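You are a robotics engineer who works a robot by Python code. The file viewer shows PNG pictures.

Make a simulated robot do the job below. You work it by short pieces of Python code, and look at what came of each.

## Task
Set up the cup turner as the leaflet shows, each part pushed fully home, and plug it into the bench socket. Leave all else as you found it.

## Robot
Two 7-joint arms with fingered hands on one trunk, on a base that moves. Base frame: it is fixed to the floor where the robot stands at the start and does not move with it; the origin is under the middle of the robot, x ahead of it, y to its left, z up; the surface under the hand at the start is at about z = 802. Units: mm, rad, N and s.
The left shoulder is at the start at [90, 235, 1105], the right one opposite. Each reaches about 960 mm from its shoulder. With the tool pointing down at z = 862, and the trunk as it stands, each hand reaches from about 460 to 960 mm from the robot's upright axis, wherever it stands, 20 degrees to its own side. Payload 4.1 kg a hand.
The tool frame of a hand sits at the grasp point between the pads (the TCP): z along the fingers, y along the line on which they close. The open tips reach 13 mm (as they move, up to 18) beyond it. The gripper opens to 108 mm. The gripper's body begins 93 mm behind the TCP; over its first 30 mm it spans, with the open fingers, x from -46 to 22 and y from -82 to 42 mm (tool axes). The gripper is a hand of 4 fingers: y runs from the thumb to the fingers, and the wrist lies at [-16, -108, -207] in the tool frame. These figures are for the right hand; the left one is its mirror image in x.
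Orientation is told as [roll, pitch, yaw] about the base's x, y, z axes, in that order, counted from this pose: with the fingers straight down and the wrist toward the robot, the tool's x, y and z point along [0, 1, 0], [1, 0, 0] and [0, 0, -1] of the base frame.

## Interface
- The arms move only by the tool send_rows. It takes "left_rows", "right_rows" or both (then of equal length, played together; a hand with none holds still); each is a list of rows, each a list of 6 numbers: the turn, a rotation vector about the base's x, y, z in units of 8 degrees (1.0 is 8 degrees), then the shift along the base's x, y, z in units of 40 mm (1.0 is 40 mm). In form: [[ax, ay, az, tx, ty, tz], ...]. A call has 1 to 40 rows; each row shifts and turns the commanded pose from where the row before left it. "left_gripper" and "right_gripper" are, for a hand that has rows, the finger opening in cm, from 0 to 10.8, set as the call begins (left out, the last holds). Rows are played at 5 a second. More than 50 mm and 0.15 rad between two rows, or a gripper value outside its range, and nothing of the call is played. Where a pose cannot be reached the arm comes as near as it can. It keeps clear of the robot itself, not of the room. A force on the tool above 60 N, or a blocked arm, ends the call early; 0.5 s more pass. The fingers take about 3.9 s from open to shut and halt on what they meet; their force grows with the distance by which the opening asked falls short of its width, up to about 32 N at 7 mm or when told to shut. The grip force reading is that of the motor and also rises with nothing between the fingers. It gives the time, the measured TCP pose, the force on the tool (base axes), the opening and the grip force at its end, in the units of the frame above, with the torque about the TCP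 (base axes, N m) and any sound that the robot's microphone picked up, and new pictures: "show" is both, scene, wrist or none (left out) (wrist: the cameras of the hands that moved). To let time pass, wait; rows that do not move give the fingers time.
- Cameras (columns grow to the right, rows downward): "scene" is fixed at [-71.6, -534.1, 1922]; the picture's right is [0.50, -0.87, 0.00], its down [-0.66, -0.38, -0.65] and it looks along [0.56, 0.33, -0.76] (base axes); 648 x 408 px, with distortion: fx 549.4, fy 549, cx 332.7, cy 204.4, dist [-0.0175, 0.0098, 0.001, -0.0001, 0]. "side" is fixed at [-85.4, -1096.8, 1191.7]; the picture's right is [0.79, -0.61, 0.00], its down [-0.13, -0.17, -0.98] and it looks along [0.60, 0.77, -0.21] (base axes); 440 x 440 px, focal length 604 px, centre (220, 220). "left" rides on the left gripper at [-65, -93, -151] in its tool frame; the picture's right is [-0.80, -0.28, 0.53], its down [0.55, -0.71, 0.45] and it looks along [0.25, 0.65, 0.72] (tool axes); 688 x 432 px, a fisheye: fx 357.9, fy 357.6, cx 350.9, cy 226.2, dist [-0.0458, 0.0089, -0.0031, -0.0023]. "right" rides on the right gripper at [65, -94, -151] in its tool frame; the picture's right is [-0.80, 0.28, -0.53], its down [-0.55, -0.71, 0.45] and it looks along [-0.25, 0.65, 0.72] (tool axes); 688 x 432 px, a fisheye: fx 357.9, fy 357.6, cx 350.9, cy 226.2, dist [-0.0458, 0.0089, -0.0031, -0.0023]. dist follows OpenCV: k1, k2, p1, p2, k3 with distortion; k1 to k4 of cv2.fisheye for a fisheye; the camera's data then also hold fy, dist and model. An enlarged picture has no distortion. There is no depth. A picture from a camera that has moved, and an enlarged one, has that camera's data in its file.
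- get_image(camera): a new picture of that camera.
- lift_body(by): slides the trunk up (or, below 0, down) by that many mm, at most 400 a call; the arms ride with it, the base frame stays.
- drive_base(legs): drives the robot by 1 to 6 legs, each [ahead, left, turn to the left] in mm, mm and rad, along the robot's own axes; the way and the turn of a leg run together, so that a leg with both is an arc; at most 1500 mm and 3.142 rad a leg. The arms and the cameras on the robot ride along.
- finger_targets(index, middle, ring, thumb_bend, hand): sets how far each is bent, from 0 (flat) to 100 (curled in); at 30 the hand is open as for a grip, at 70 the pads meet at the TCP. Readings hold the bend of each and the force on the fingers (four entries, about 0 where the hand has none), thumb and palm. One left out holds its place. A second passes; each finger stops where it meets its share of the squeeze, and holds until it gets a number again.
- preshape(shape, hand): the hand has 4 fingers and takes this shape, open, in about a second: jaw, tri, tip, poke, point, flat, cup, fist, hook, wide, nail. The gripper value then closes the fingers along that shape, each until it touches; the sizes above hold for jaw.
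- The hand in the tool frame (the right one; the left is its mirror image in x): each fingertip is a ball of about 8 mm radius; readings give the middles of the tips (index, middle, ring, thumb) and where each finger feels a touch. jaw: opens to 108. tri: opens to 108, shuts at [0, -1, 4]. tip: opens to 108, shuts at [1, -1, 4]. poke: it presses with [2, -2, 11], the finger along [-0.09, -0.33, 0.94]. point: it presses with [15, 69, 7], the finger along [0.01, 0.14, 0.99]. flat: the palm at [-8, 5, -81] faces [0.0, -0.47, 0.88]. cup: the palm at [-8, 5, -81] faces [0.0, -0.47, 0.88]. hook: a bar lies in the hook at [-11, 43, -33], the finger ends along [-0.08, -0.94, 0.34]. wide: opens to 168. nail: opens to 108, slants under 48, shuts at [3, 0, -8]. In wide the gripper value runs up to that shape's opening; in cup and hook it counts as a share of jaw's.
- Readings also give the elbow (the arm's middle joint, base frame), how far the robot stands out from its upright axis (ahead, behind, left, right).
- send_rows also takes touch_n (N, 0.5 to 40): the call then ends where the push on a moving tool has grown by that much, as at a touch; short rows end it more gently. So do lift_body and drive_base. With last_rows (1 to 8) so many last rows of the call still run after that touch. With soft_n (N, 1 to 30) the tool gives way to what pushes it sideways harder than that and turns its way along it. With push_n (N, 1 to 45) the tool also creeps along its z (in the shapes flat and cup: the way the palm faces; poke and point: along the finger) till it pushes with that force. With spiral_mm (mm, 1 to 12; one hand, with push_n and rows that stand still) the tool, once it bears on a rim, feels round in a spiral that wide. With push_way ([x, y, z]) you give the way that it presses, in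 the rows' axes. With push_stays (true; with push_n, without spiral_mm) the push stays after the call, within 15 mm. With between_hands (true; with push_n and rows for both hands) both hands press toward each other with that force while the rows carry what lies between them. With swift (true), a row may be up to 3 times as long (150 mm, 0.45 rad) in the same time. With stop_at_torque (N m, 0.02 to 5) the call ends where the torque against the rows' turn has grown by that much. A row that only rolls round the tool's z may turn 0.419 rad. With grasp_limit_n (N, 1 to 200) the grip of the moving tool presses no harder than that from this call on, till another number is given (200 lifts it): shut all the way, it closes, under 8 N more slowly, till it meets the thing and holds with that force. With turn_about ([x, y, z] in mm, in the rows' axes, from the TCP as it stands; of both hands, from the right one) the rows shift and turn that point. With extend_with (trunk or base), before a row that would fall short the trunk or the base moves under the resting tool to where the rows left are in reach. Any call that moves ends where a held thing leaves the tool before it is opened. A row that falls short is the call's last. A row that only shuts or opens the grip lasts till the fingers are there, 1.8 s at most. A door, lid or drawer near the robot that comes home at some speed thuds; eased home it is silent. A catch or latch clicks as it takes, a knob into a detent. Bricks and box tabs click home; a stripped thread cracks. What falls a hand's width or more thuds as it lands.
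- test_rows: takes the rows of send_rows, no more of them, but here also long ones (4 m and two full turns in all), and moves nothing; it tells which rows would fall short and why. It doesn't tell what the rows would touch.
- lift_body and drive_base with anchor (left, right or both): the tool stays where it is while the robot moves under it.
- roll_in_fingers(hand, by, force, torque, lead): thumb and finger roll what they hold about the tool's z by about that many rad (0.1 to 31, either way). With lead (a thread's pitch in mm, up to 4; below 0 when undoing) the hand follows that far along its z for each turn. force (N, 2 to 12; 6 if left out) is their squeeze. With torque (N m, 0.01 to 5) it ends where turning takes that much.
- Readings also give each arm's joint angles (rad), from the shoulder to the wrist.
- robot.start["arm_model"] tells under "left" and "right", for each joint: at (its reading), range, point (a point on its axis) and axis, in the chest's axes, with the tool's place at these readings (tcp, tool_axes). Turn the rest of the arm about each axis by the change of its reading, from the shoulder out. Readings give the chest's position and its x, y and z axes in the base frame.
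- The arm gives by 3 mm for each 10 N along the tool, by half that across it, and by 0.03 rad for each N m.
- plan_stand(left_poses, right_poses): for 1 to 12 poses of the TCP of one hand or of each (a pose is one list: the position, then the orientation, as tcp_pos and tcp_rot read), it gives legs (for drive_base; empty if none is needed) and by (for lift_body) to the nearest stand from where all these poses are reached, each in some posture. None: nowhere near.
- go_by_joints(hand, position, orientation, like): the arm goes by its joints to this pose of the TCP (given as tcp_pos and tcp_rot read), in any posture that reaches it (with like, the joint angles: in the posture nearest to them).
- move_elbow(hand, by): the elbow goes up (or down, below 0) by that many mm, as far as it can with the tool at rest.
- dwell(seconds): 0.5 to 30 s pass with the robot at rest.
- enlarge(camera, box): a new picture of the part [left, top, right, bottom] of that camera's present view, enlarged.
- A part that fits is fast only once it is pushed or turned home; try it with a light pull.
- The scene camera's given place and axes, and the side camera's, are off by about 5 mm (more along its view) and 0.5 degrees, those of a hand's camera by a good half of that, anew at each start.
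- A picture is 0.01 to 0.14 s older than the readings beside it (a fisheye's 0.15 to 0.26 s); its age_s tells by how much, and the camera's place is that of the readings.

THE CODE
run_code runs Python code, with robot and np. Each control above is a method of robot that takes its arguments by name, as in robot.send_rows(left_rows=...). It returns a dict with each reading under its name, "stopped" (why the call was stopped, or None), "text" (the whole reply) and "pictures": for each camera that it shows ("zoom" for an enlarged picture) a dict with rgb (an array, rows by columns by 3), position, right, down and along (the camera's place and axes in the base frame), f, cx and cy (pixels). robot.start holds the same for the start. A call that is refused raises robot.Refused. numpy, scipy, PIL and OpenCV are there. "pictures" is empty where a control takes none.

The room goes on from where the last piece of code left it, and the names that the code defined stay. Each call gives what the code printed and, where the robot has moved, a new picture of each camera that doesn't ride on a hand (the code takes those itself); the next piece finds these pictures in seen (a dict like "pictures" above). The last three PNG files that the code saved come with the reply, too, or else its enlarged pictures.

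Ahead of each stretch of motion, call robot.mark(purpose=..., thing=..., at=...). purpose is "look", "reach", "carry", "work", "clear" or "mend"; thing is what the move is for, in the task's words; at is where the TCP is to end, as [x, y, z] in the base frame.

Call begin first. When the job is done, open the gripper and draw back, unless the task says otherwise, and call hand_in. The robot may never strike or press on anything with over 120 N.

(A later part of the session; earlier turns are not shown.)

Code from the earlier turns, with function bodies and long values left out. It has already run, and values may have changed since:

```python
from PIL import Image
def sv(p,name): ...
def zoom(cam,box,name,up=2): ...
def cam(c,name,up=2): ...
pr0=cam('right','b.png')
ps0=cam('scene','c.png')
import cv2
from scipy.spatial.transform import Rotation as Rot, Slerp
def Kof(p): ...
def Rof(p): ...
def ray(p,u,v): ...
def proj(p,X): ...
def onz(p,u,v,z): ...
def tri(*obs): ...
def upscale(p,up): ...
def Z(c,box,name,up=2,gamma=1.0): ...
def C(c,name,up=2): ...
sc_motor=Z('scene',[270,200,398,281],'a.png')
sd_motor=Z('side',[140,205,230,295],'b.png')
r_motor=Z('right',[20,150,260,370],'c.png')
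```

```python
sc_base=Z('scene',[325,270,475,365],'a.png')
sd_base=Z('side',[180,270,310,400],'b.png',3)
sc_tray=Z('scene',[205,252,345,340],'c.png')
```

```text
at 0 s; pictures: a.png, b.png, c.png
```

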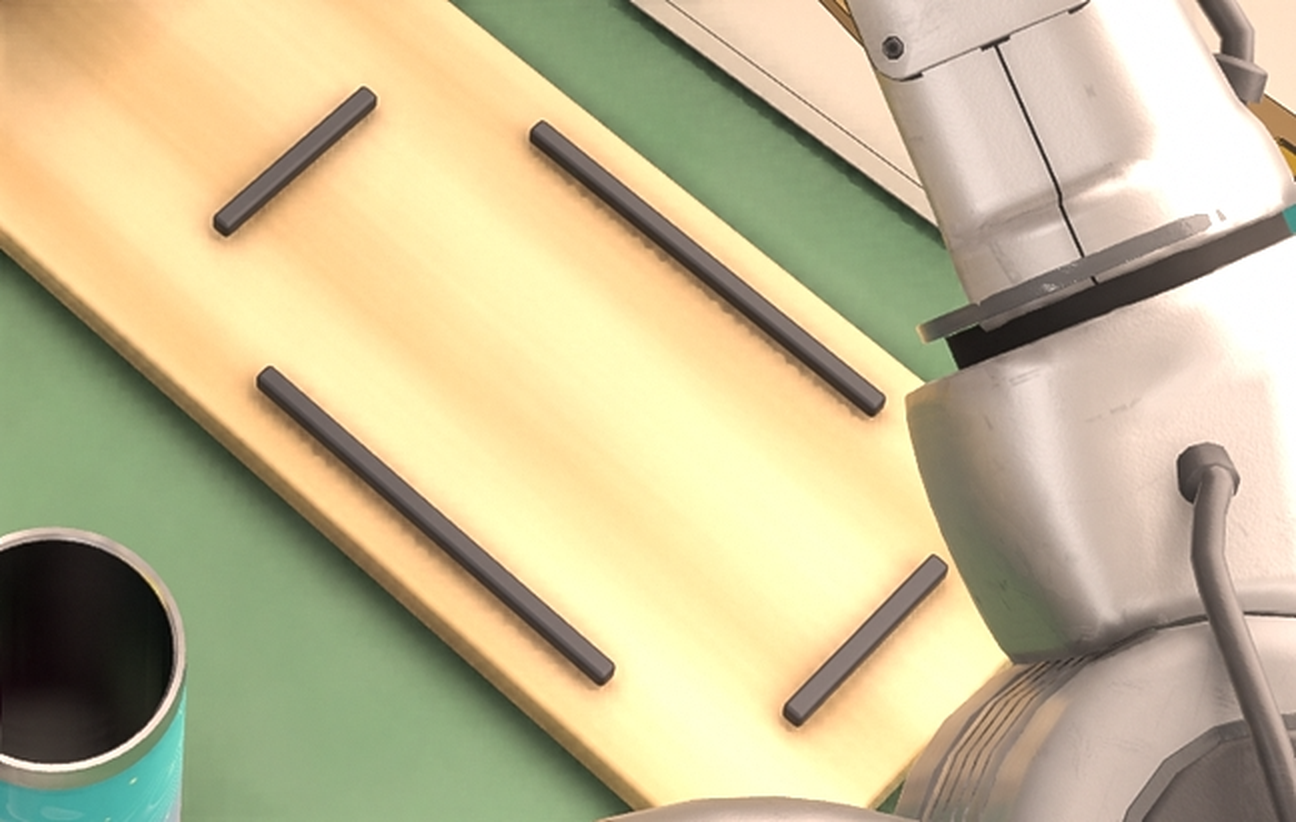

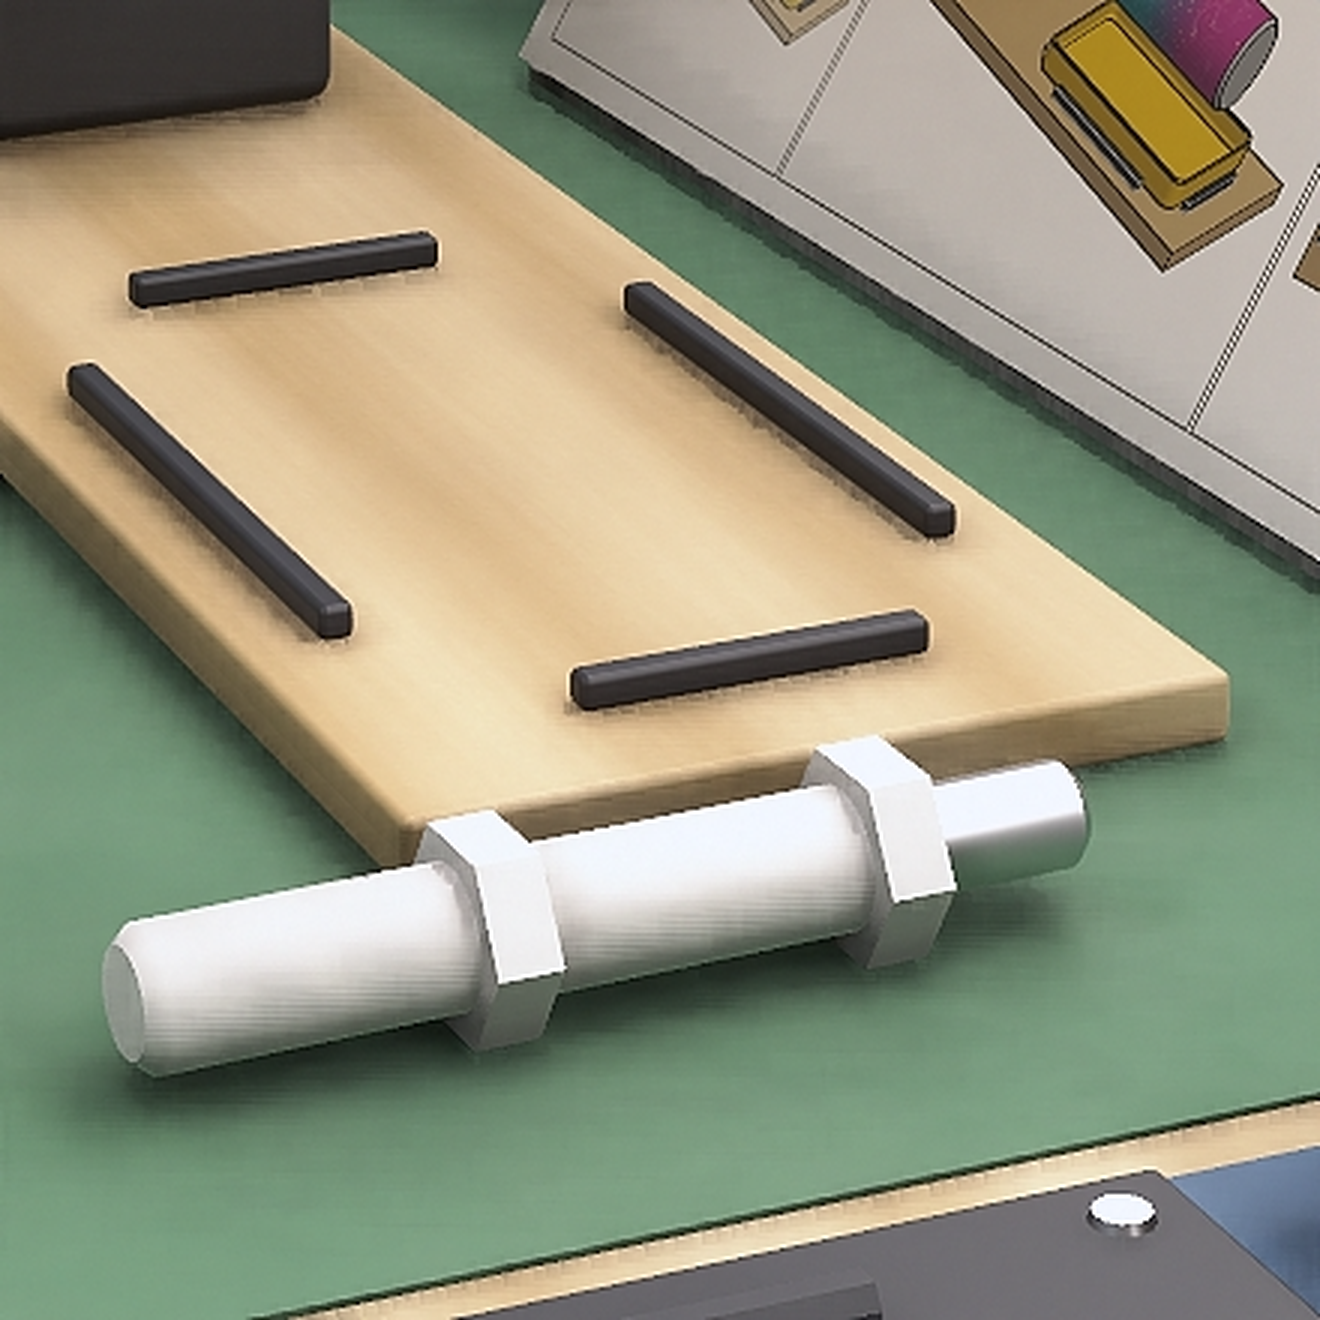

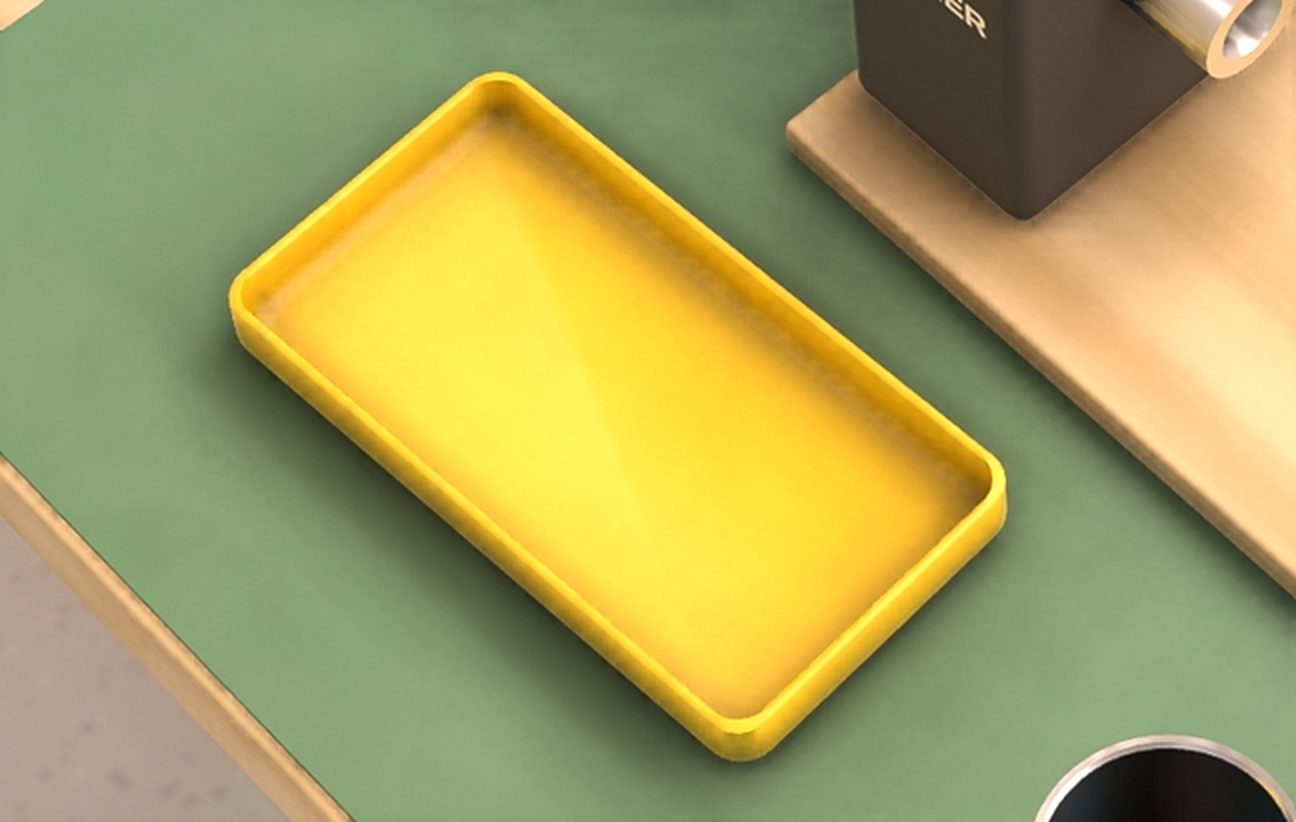

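```python
sc_plug=Z('scene',[205,150,365,251],'a.png')
l_plug=Z('left',[560,230,680,330],'b.png',2,0.7)
l_sock=Z('left',[540,70,670,200],'c.png')
```

```text
at 0 s; pictures: a.png, b.png, c.png
```

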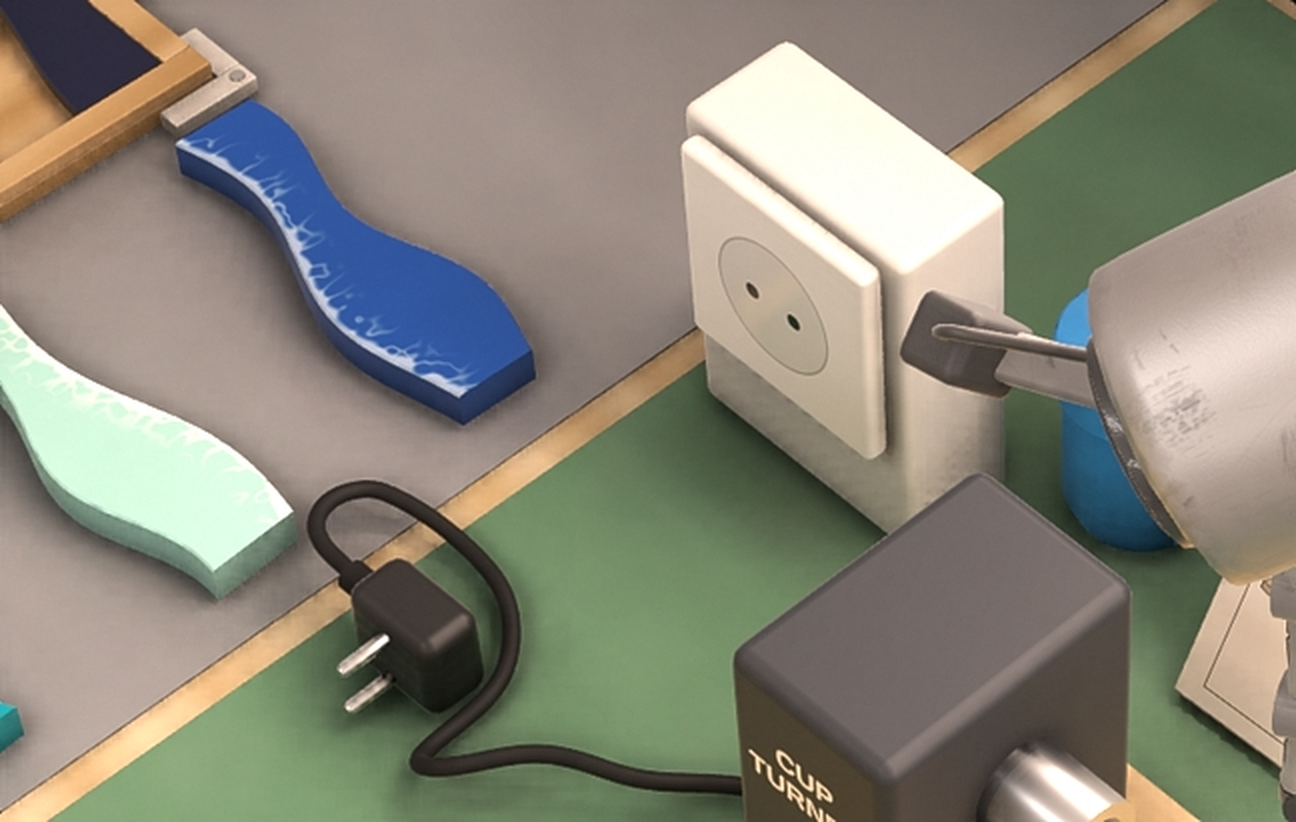

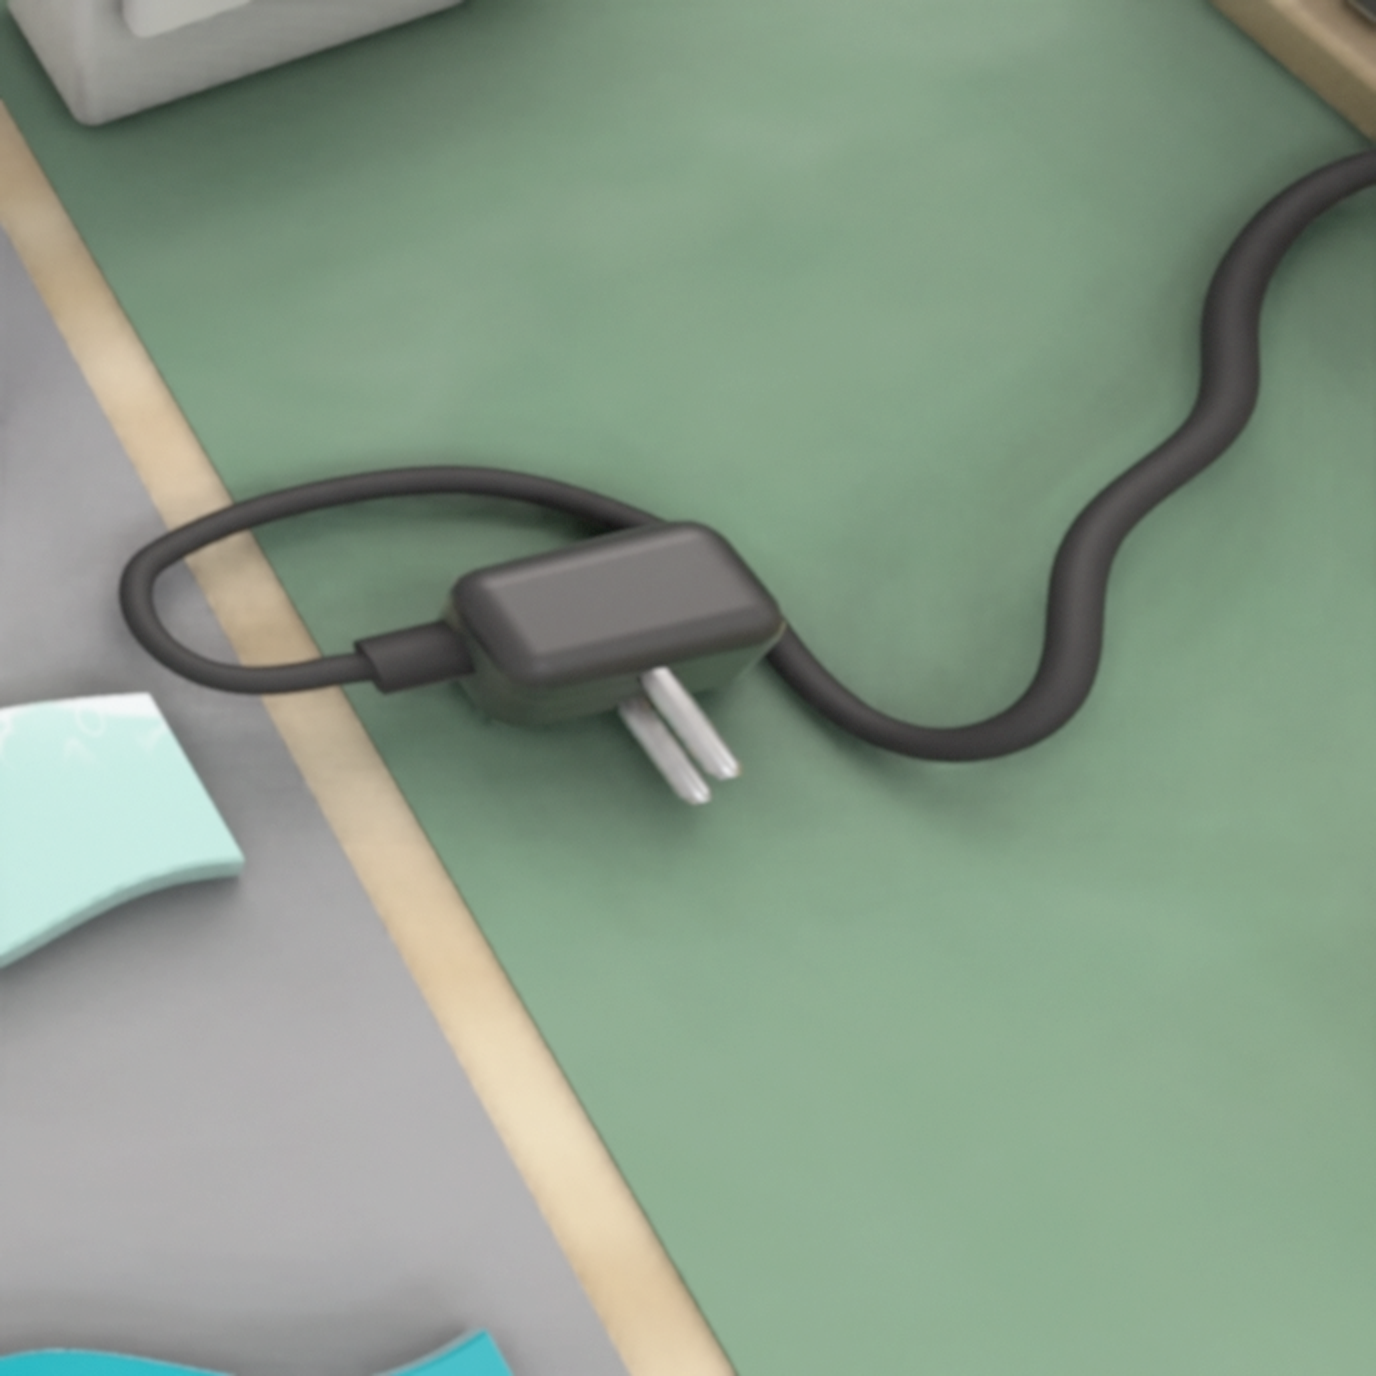

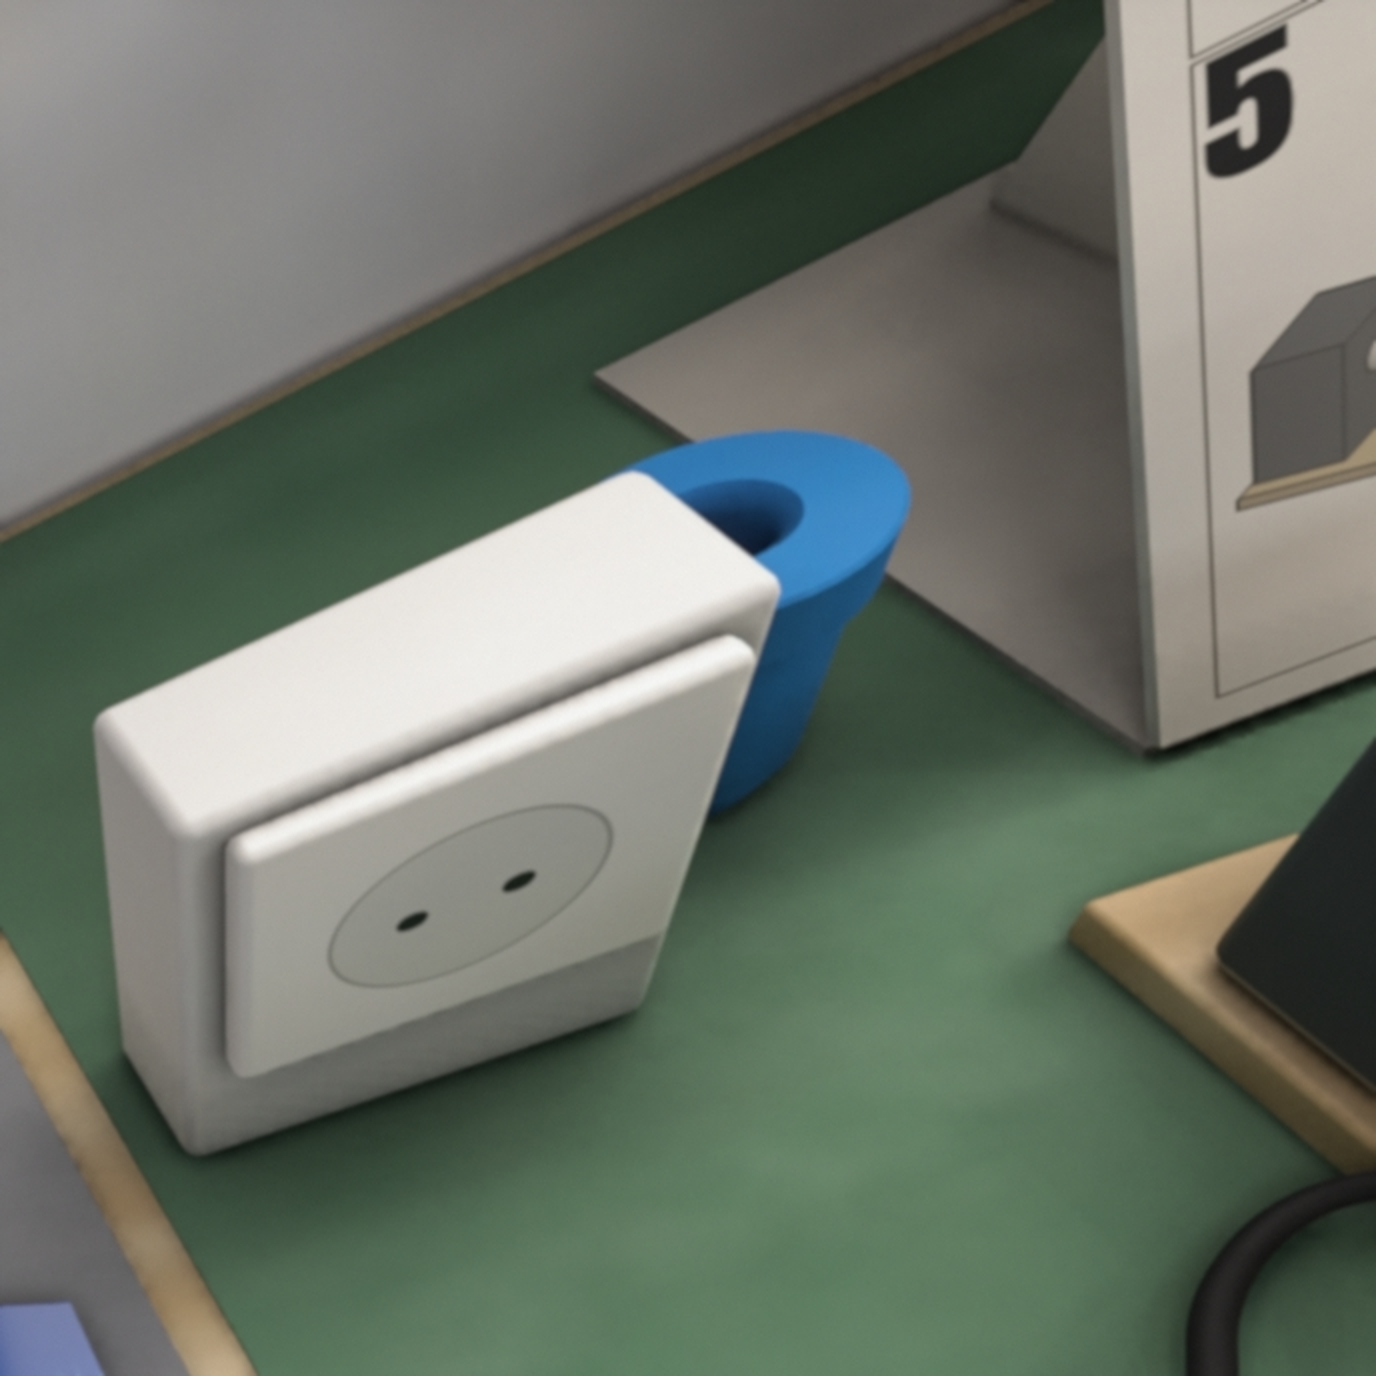

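```python
sd_cup=Z('side',[62,240,177,355],'a.png',3)
sc_cup=Z('scene',[280,320,388,388],'b.png')
r_sock=Z('right',[80,15,250,200],'c.png')
```

```text
at 0 s; pictures: a.png, b.png, c.png
```

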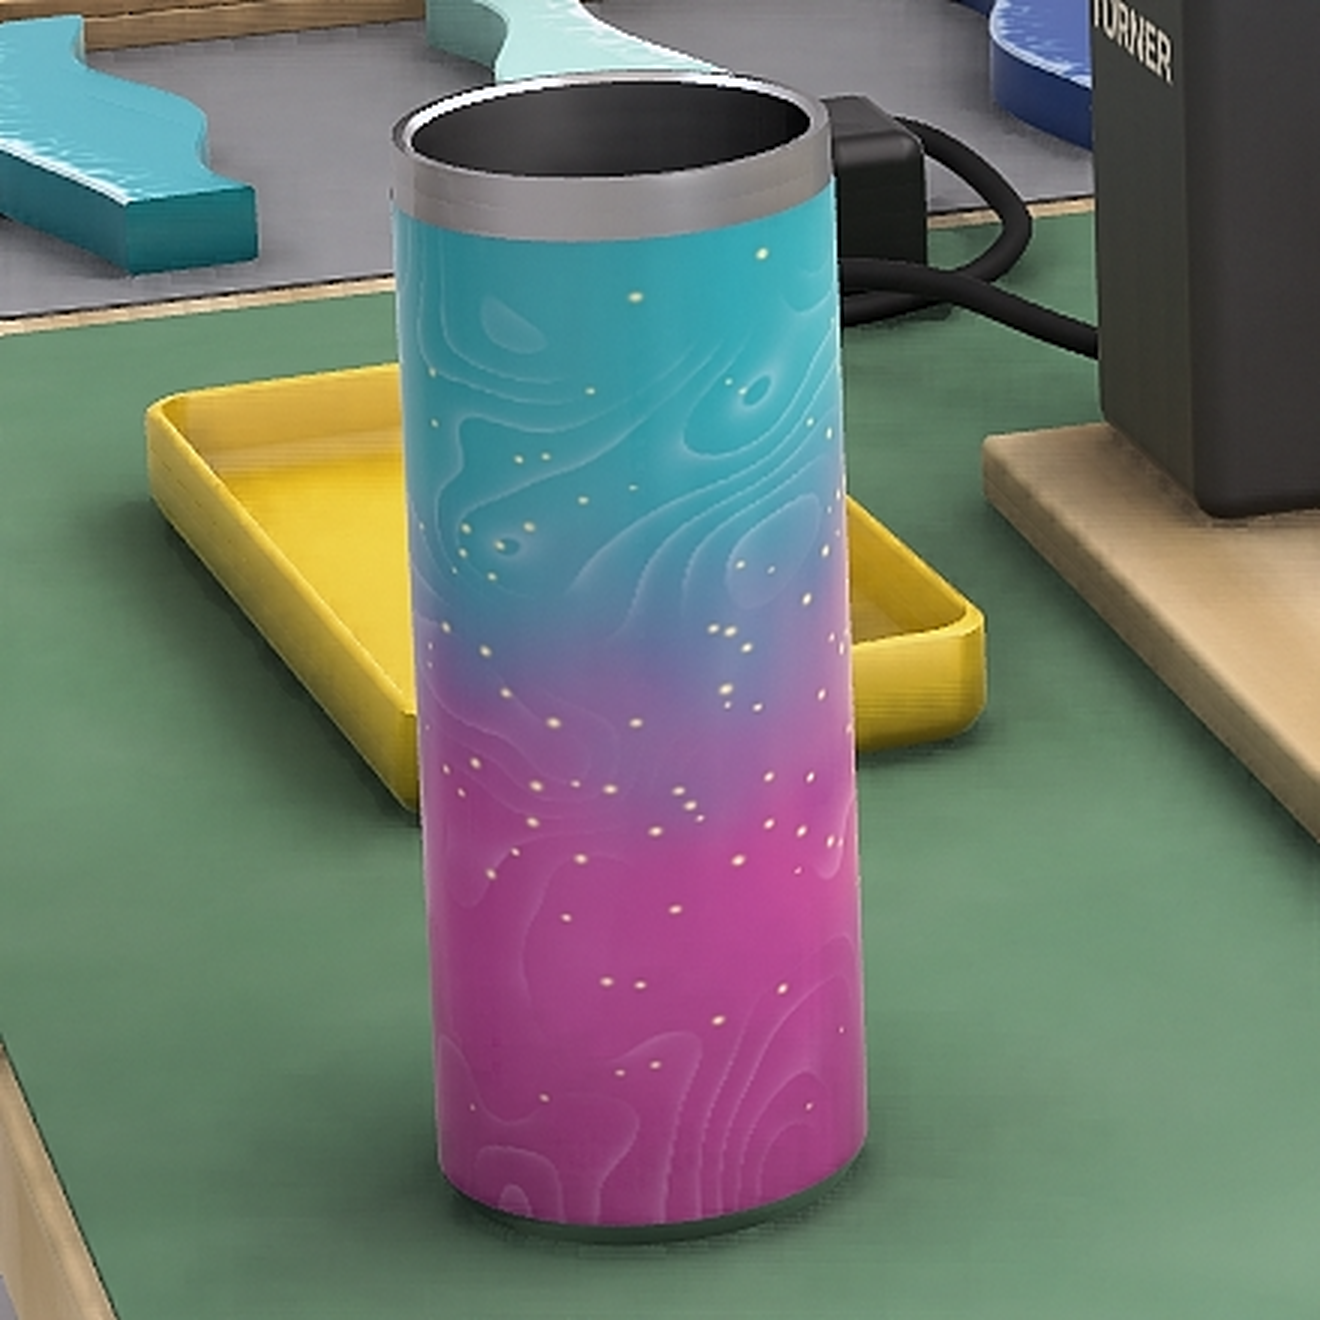

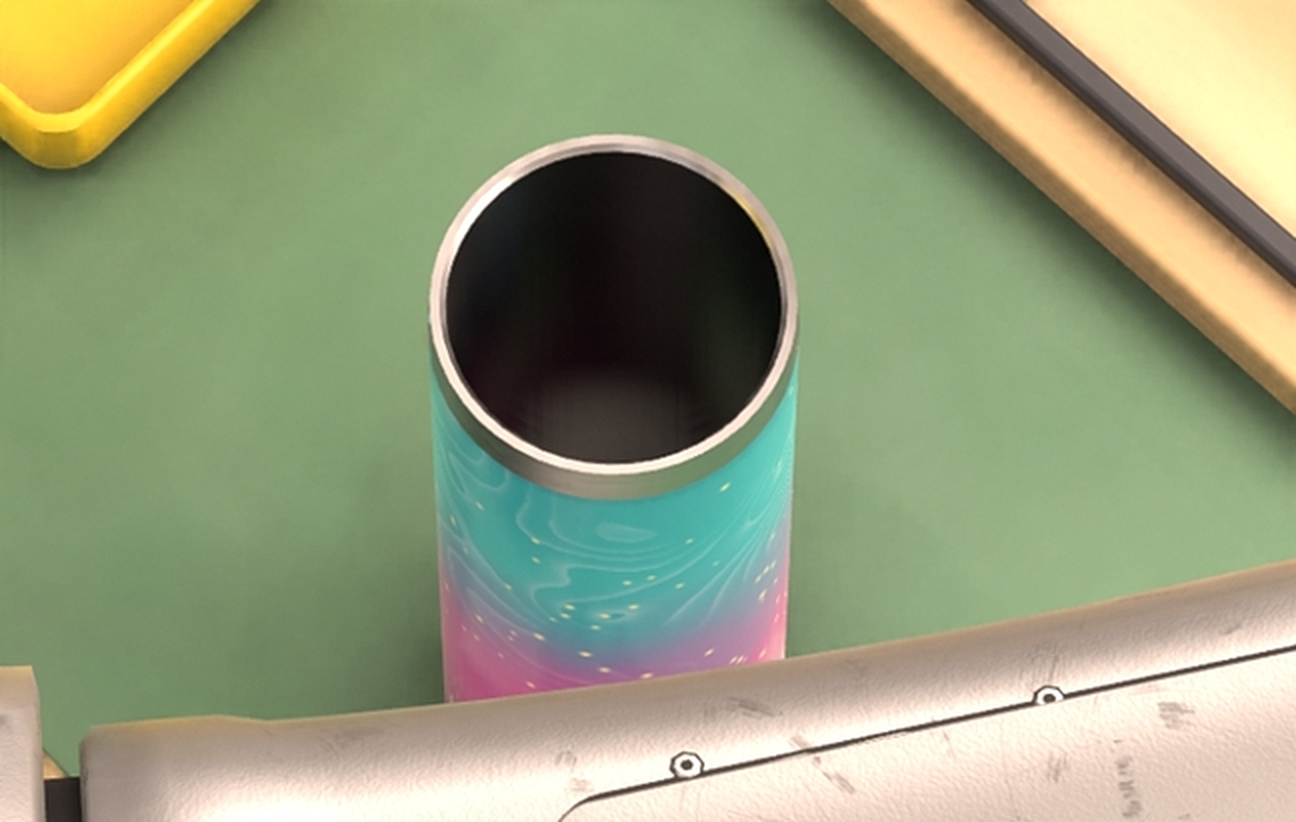

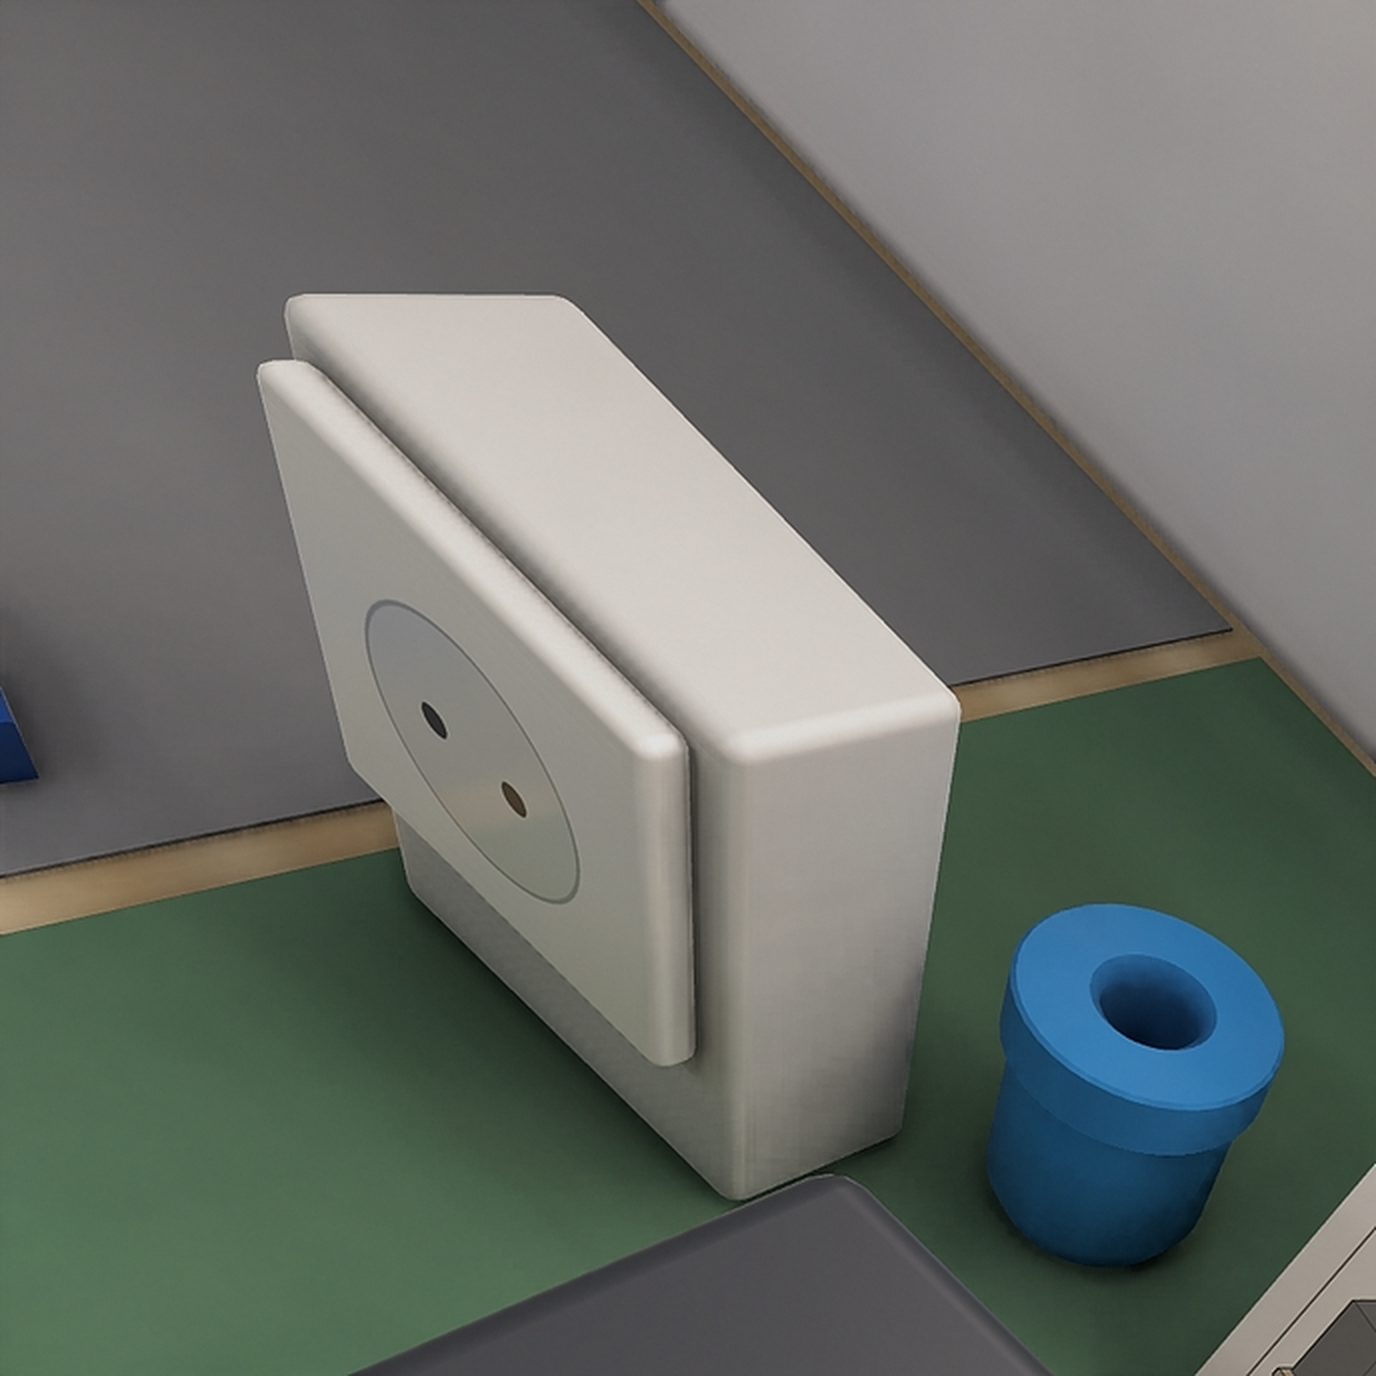

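```python
from scipy.optimize import least_squares
OBS={}
def ob(n,*l): OBS.setdefault(n,[]).extend(l)
ob('holeL',(sc_plug,752,290),(l_sock,412,922),(r_sock,434,720))
ob('holeR',(sc_plug,794,322),(l_sock,519,881),(r_sock,513.5,799))
ob('coup',(sc_motor,711,552),(sd_motor,544,447),(r_motor,1079,826))
ob('A0',(sc_base,223,220),(sd_base,140,275),(r_motor,1127,1135))
ob('A1',(sc_base,367,95),(sd_base,427,235),(r_motor,1284,952))
ob('B0',(sc_base,267,374),(sd_base,83,367),(r_motor,1162,1340))
ob('B1',(sc_base,603,667),(sd_base,336,602))
ob('C0',(sc_base,540,129),(sd_base,637,286))
ob('C1',(sc_base,875,400),(sd_base,939,503))
ob('D0',(sc_base,794,709),(sd_base,585,671))
ob('D1',(sc_base,937,563),(sd_base,913,613))
ob('leaf5',(sc_motor,847,349),(l_sock,1218,696),(r_motor,1198,523),(sd_base,553,39))
ob('leaf56',(sc_motor,1156,573),(sd_base,778,177))
ob('bcorner',(sc_motor,203,667),(sd_motor,77,718),(r_motor,443,822))
ob('cup',(sc_cup,613,305),(sd_cup,611,124))
ob('wave1',(sc_plug,464,424),(r_motor,277,65))
ob('wave2',(sc_plug,536,378),(r_motor,427,43))
ob('pinU',(sc_plug,340,670),(l_plug,730,773))
ob('pinD',(sc_plug,347,708),(l_plug,700,798))
ob('cupdot',(sc_cup,724,487),(sd_cup,762,253))
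for n,o in OBS.items(): print(n,*tri(*o))
COR={c:np.zeros(6) for c in ['scene','side','left','right']}
def fix(p,cor=None):
    c=(cor or COR)[p['cam']]; q=dict(p); R=Rof(p); R2=R@Rot.from_rotvec(c[:3]).as_matrix()
    q['position']=np.array(p['position'])+R@c[3:]; q['right'],q['down'],q['along']=R2.T; return q
KNOWN={}  # name -> (xyz, sigma xyz)
KNOWN['wave1']=([0,0,802],[1e6,1e6,1.5]);KNOWN['wave2']=([0,0,802],[1e6,1e6,1.5])
PT={}
def bundle(verbose=True):
    names=list(OBS); cams=list(COR)
    X0=[tri(*OBS[n])[0] if len(OBS[n])>1 else np.array(KNOWN[n][0],float) for n in names]
    D=[]
    for i,n in enumerate(names):
        for (p,u,v) in OBS[n]:
            o,d=ray(p,u,v);R=Rof(p);D.append((i,cams.index(p['cam']),o,R,R.T@d))
    I=np.array([d[0] for d in D]);J=np.array([d[1] for d in D]);O=np.array([d[2] for d in D]);RR=np.array([d[3] for d in D]);DC=np.array([d[4] for d in D])
    sig=np.array([[.006]*3+[3.5,3.5,6]]*2+[[.004]*3+[2,2,3]]*2)
    def errs(x):
        c=x[:24].reshape(4,6)*sig;X=x[24:].reshape(-1,3)
        d=np.einsum('nij,nj->ni',RR,Rot.from_rotvec(c[J,:3]).apply(DC)); o=O+np.einsum('nij,nj->ni',RR,c[J,3:])
        return np.cross(X[I]-o,d)
    def f(x):
        X=x[24:].reshape(-1,3)
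        e=errs(x)/0.5; nn=np.linalg.norm(e,axis=1,keepdims=True); e=e/(1+(nn/2.5)**2)**0.25
        k=[(X[names.index(n)]-np.array(v[0]))/np.array(v[1]) for n,v in KNOWN.items() if n in names]
        return np.r_[e.ravel(),x[:24],np.ravel(k)]
    s=least_squares(f,np.r_[np.zeros(24),np.ravel(X0)])
    c=s.x[:24].reshape(4,6)*sig
    for i,k in enumerate(cams): COR[k]=c[i]; print(k,np.degrees(c[i,:3]),c[i,3:])
    e=np.linalg.norm(errs(s.x),axis=1); cov=np.sqrt(np.diag(np.linalg.inv(s.jac.T@s.jac)))[24:].reshape(-1,3)
    for i,n in enumerate(names):
        PT[n]=s.x[24+3*i:27+3*i]
        if verbose: print(n,PT[n],e[I==i],'sd',cov[i].round(1))
bundle()
```

```text
holeL [708.69  19.13 890.02] [4.5, 0.6, 3.9]
holeR [703.89   0.75 889.9 ] [4.6, 0.7, 3.9]
coup [ 575.59 -176.94  884.97] [3.7, 5.9, 5.6]
A0 [ 531.02 -231.63  814.29] [4.0, 5.6, 5.5]
A1 [ 585.67 -246.56  815.01] [4.5, 5.5, 5.9]
B0 [ 496.13 -264.16  813.67] [3.9, 6.0, 5.8]
B1 [ 458.14 -380.89  820.42] [2.0, 2.0]
C0 [ 590.88 -296.69  820.06] [3.0, 3.0]
C1 [ 560.19 -409.19  821.2 ] [2.6, 2.6]
D0 [ 471.06 -426.8   821.19] [2.3, 2.3]
D1 [ 524.93 -441.63  821.84] [2.6, 2.6]
leaf5 [ 694.38 -150.91  811.97] [4.5, 3.0, 6.2, 6.6]
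leaf56 [ 663.89 -251.77  813.6 ] [3.0, 3.0]
bcorner [535.11 -60.23 805.77] [4.3, 5.1, 5.3]
cup [ 338.27 -291.6   949.77] [2.1, 2.1]
wave1 [681.16 123.6  792.33] [4.5, 4.5]
wave2 [710.8  113.96 792.78] [4.9, 4.9]
pinU [555.14  74.75 825.93] [3.5, 3.5]
pinD [555.16  74.76 806.39] [3.6, 3.6]
cupdot [ 334.22 -322.02  936.68] [6.4, 6.4]
scene [0.24 0.1  0.05] [-0.97 -0.05 11.52]
side [ 0.13  0.3  -0.  ] [ 3.02 -0.91 -1.82]
left [-0.03 -0.12 -0.01] [-2.05  0.19 -1.34]
right [-0.22  0.03 -0.05] [ 0.64  2.01 -0.33]
holeL [711.38  19.42 888.85] [0.15 0.2  0.05] sd [2.1 1.8 1.9]
holeR [706.41   0.93 888.92] [0.21 0.09 0.15] sd [2.1 1.8 1.9]
coup [ 578.16 -179.28  889.09] [0.41 0.33 0.1 ] sd [1.9 1.7 1.9]
A0 [ 533.9  -233.33  819.04] [0.11 0.05 0.11] sd [1.9 1.7 1.9]
A1 [ 588.36 -248.29  819.  ] [0.18 0.33 0.23] sd [2.  1.8 2. ]
B0 [ 499.29 -265.35  818.5 ] [0.08 0.47 0.36] sd [1.9 1.8 1.9]
B1 [ 468.62 -377.23  818.77] [0.09 0.09] sd [1.9 1.9 2. ]
C0 [ 601.52 -293.95  819.23] [0.3 0.3] sd [2.1 1.9 2. ]
C1 [ 571.16 -406.01  819.44] [0.17 0.17] sd [2.1 2.  2.1]
D0 [ 481.77 -423.09  819.14] [0.08 0.08] sd [2. 2. 2.]
D1 [ 535.9  -438.2   819.75] [0.02 0.02] sd [2.1 2.  2.1]
leaf5 [ 697.84 -152.21  812.82] [0.21 0.05 0.1  0.14] sd [2.2 1.8 2.1]
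leaf56 [ 674.7  -249.45  813.08] [0.06 0.06] sd [2.3 1.9 2.2]
bcorner [537.81 -64.32 811.7 ] [0.31 0.33 0.09] sd [2.  1.8 2.1]
cup [ 346.99 -288.66  950.27] [0.73 0.73] sd [1.8 1.8 1.9]
wave1 [678.26 116.08 802.17] [0.18 0.17] sd [2.2 2.3 1.3]
wave2 [707.95 107.3  801.63] [0.21 0.19] sd [2.3 2.3 1.4]
pinU [558.03  75.68 829.82] [0.12 0.12] sd [2.  1.8 2.2]
pinD [558.08  75.74 810.52] [0.19 0.19] sd [2.1 1.8 2.3]
cupdot [ 337.14 -316.11  935.02] [ 0.99 14.69] sd [2.1 1.9 2.6]
at 0 s; pictures: none, as the robot has not moved
```

```python
del OBS['cupdot']; bundle(False)
def OZ(p,u,v,z): return onz(fix(p),u,v,z)
def TR(*obs): return tri(*[(fix(p),u,v) for p,u,v in obs])
def PJ(p,X): return proj(fix(p),X)
def ONP(p,u,v,P0,n):
    o,d=ray(fix(p),u,v); n=np.array(n,float); return o+d*((np.array(P0)-o)@n)/(d@n)
for k in PT: print(k,PT[k])
for a,b in [('B0','B1'),('C0','C1'),('A1','A0'),('D1','D0'),('holeL','holeR')]:
    d=PT[a]-PT[b]; print(a,b,np.linalg.norm(d),np.degrees(np.arctan2(d[1],d[0])))
d=(PT['A0']+PT['A1']-PT['D0']-PT['D1'])/2; print(np.linalg.norm(d),np.degrees(np.arctan2(d[1],d[0])))
d=(PT['C0']+PT['C1']-PT['B0']-PT['B1'])/2; print(np.linalg.norm(d),np.degrees(np.arctan2(d[1],d[0])))
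print('rail centre',np.mean([PT[k+j] for k in 'ABCD' for j in '01'],0))
print('tray top corner',TR((sc_tray,999,472),(sd_cup,976,616)),TR((sc_tray,236,293),(sd_cup,153,408)))
print('tray', [OZ(sc_tray,u,v,822) for u,v in [(497,58),(218,294),(738,748),(1018,470)]])
print('motor top',TR((sc_motor,450,455),(sd_motor,258,208),(r_motor,703,838)),TR((sc_motor,268,312),(sd_motor,172,155),(r_motor,405,582)),TR((sc_motor,566,87),(r_motor,972,322)),TR((sc_motor,750,222),(r_motor,1172,515)))
sd_blue=Z('side',[205,210,280,285],'a.png',3)
sd_leaf=Z('side',[220,140,440,360],'b.png',3)
sc_all=C('scene','c.png')
```

```text
scene [0.25 0.15 0.05] [-2.03  0.4  10.3 ]
side [0.1  0.27 0.12] [ 4.08 -0.96 -1.37]
left [-0.03 -0.13  0.01] [-2.15  0.21 -1.25]
right [-0.23  0.03 -0.05] [ 0.75  2.07 -0.28]
holeL [711.59  19.48 888.51]
holeR [706.62   0.98 888.57]
coup [ 578.25 -179.41  888.68]
A0 [ 533.84 -233.51  818.72]
A1 [ 588.36 -248.48  818.59]
B0 [ 499.17 -265.55  818.23]
B1 [ 468.39 -377.57  818.55]
C0 [ 601.5  -294.18  818.77]
C1 [ 571.02 -406.34  819.01]
D0 [ 481.51 -423.46  818.89]
D1 [ 535.69 -438.57  819.39]
leaf5 [ 698.03 -152.29  812.26]
leaf56 [ 674.81 -249.6   812.49]
bcorner [537.79 -64.4  811.5 ]
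cup [ 346.93 -288.88  950.15]
wave1 [678.24 115.94 802.15]
wave2 [707.93 107.13 801.62]
pinU [558.11  75.82 829.41]
pinD [558.17  75.88 810.08]
cupdot [ 337.14 -316.11  935.02]
B0 B1 116.17434868759847 74.63304354650359
C0 C1 116.23606313982587 74.79818523438678
A1 A0 56.537490091639356 -15.355035139905894
D1 D0 56.24728431162368 -15.58902151053308
holeL holeR 19.154424505871095 74.9609420010999
197.13317923412245 74.55563272842821
106.41943438551077 -15.647532326711197
rail centre [ 534.93 -335.96  818.77]
tray top corner (array([ 473.12, -168.26,  820.58]), [0.1, 0.1]) (array([420.88,  27.1 , 818.46]), [1.0, 1.0])
tray [array([512.73,   9.59, 822.  ]), array([417.8 ,  28.86, 822.  ]), array([ 377.68, -153.99,  822.  ]), array([ 475.11, -172.44,  822.  ])]
motor top (array([ 542.5 , -133.38,  934.54]), [1.2, 0.8, 0.7]) (array([557.11, -76.96, 933.58]), [0.9, 0.4, 0.8]) (array([ 645.31, -102.18,  937.66]), [0.5, 0.5]) (array([ 631.24, -158.49,  937.37]), [0.7, 0.7])
at 0 s; pictures: a.png, b.png, c.png
```

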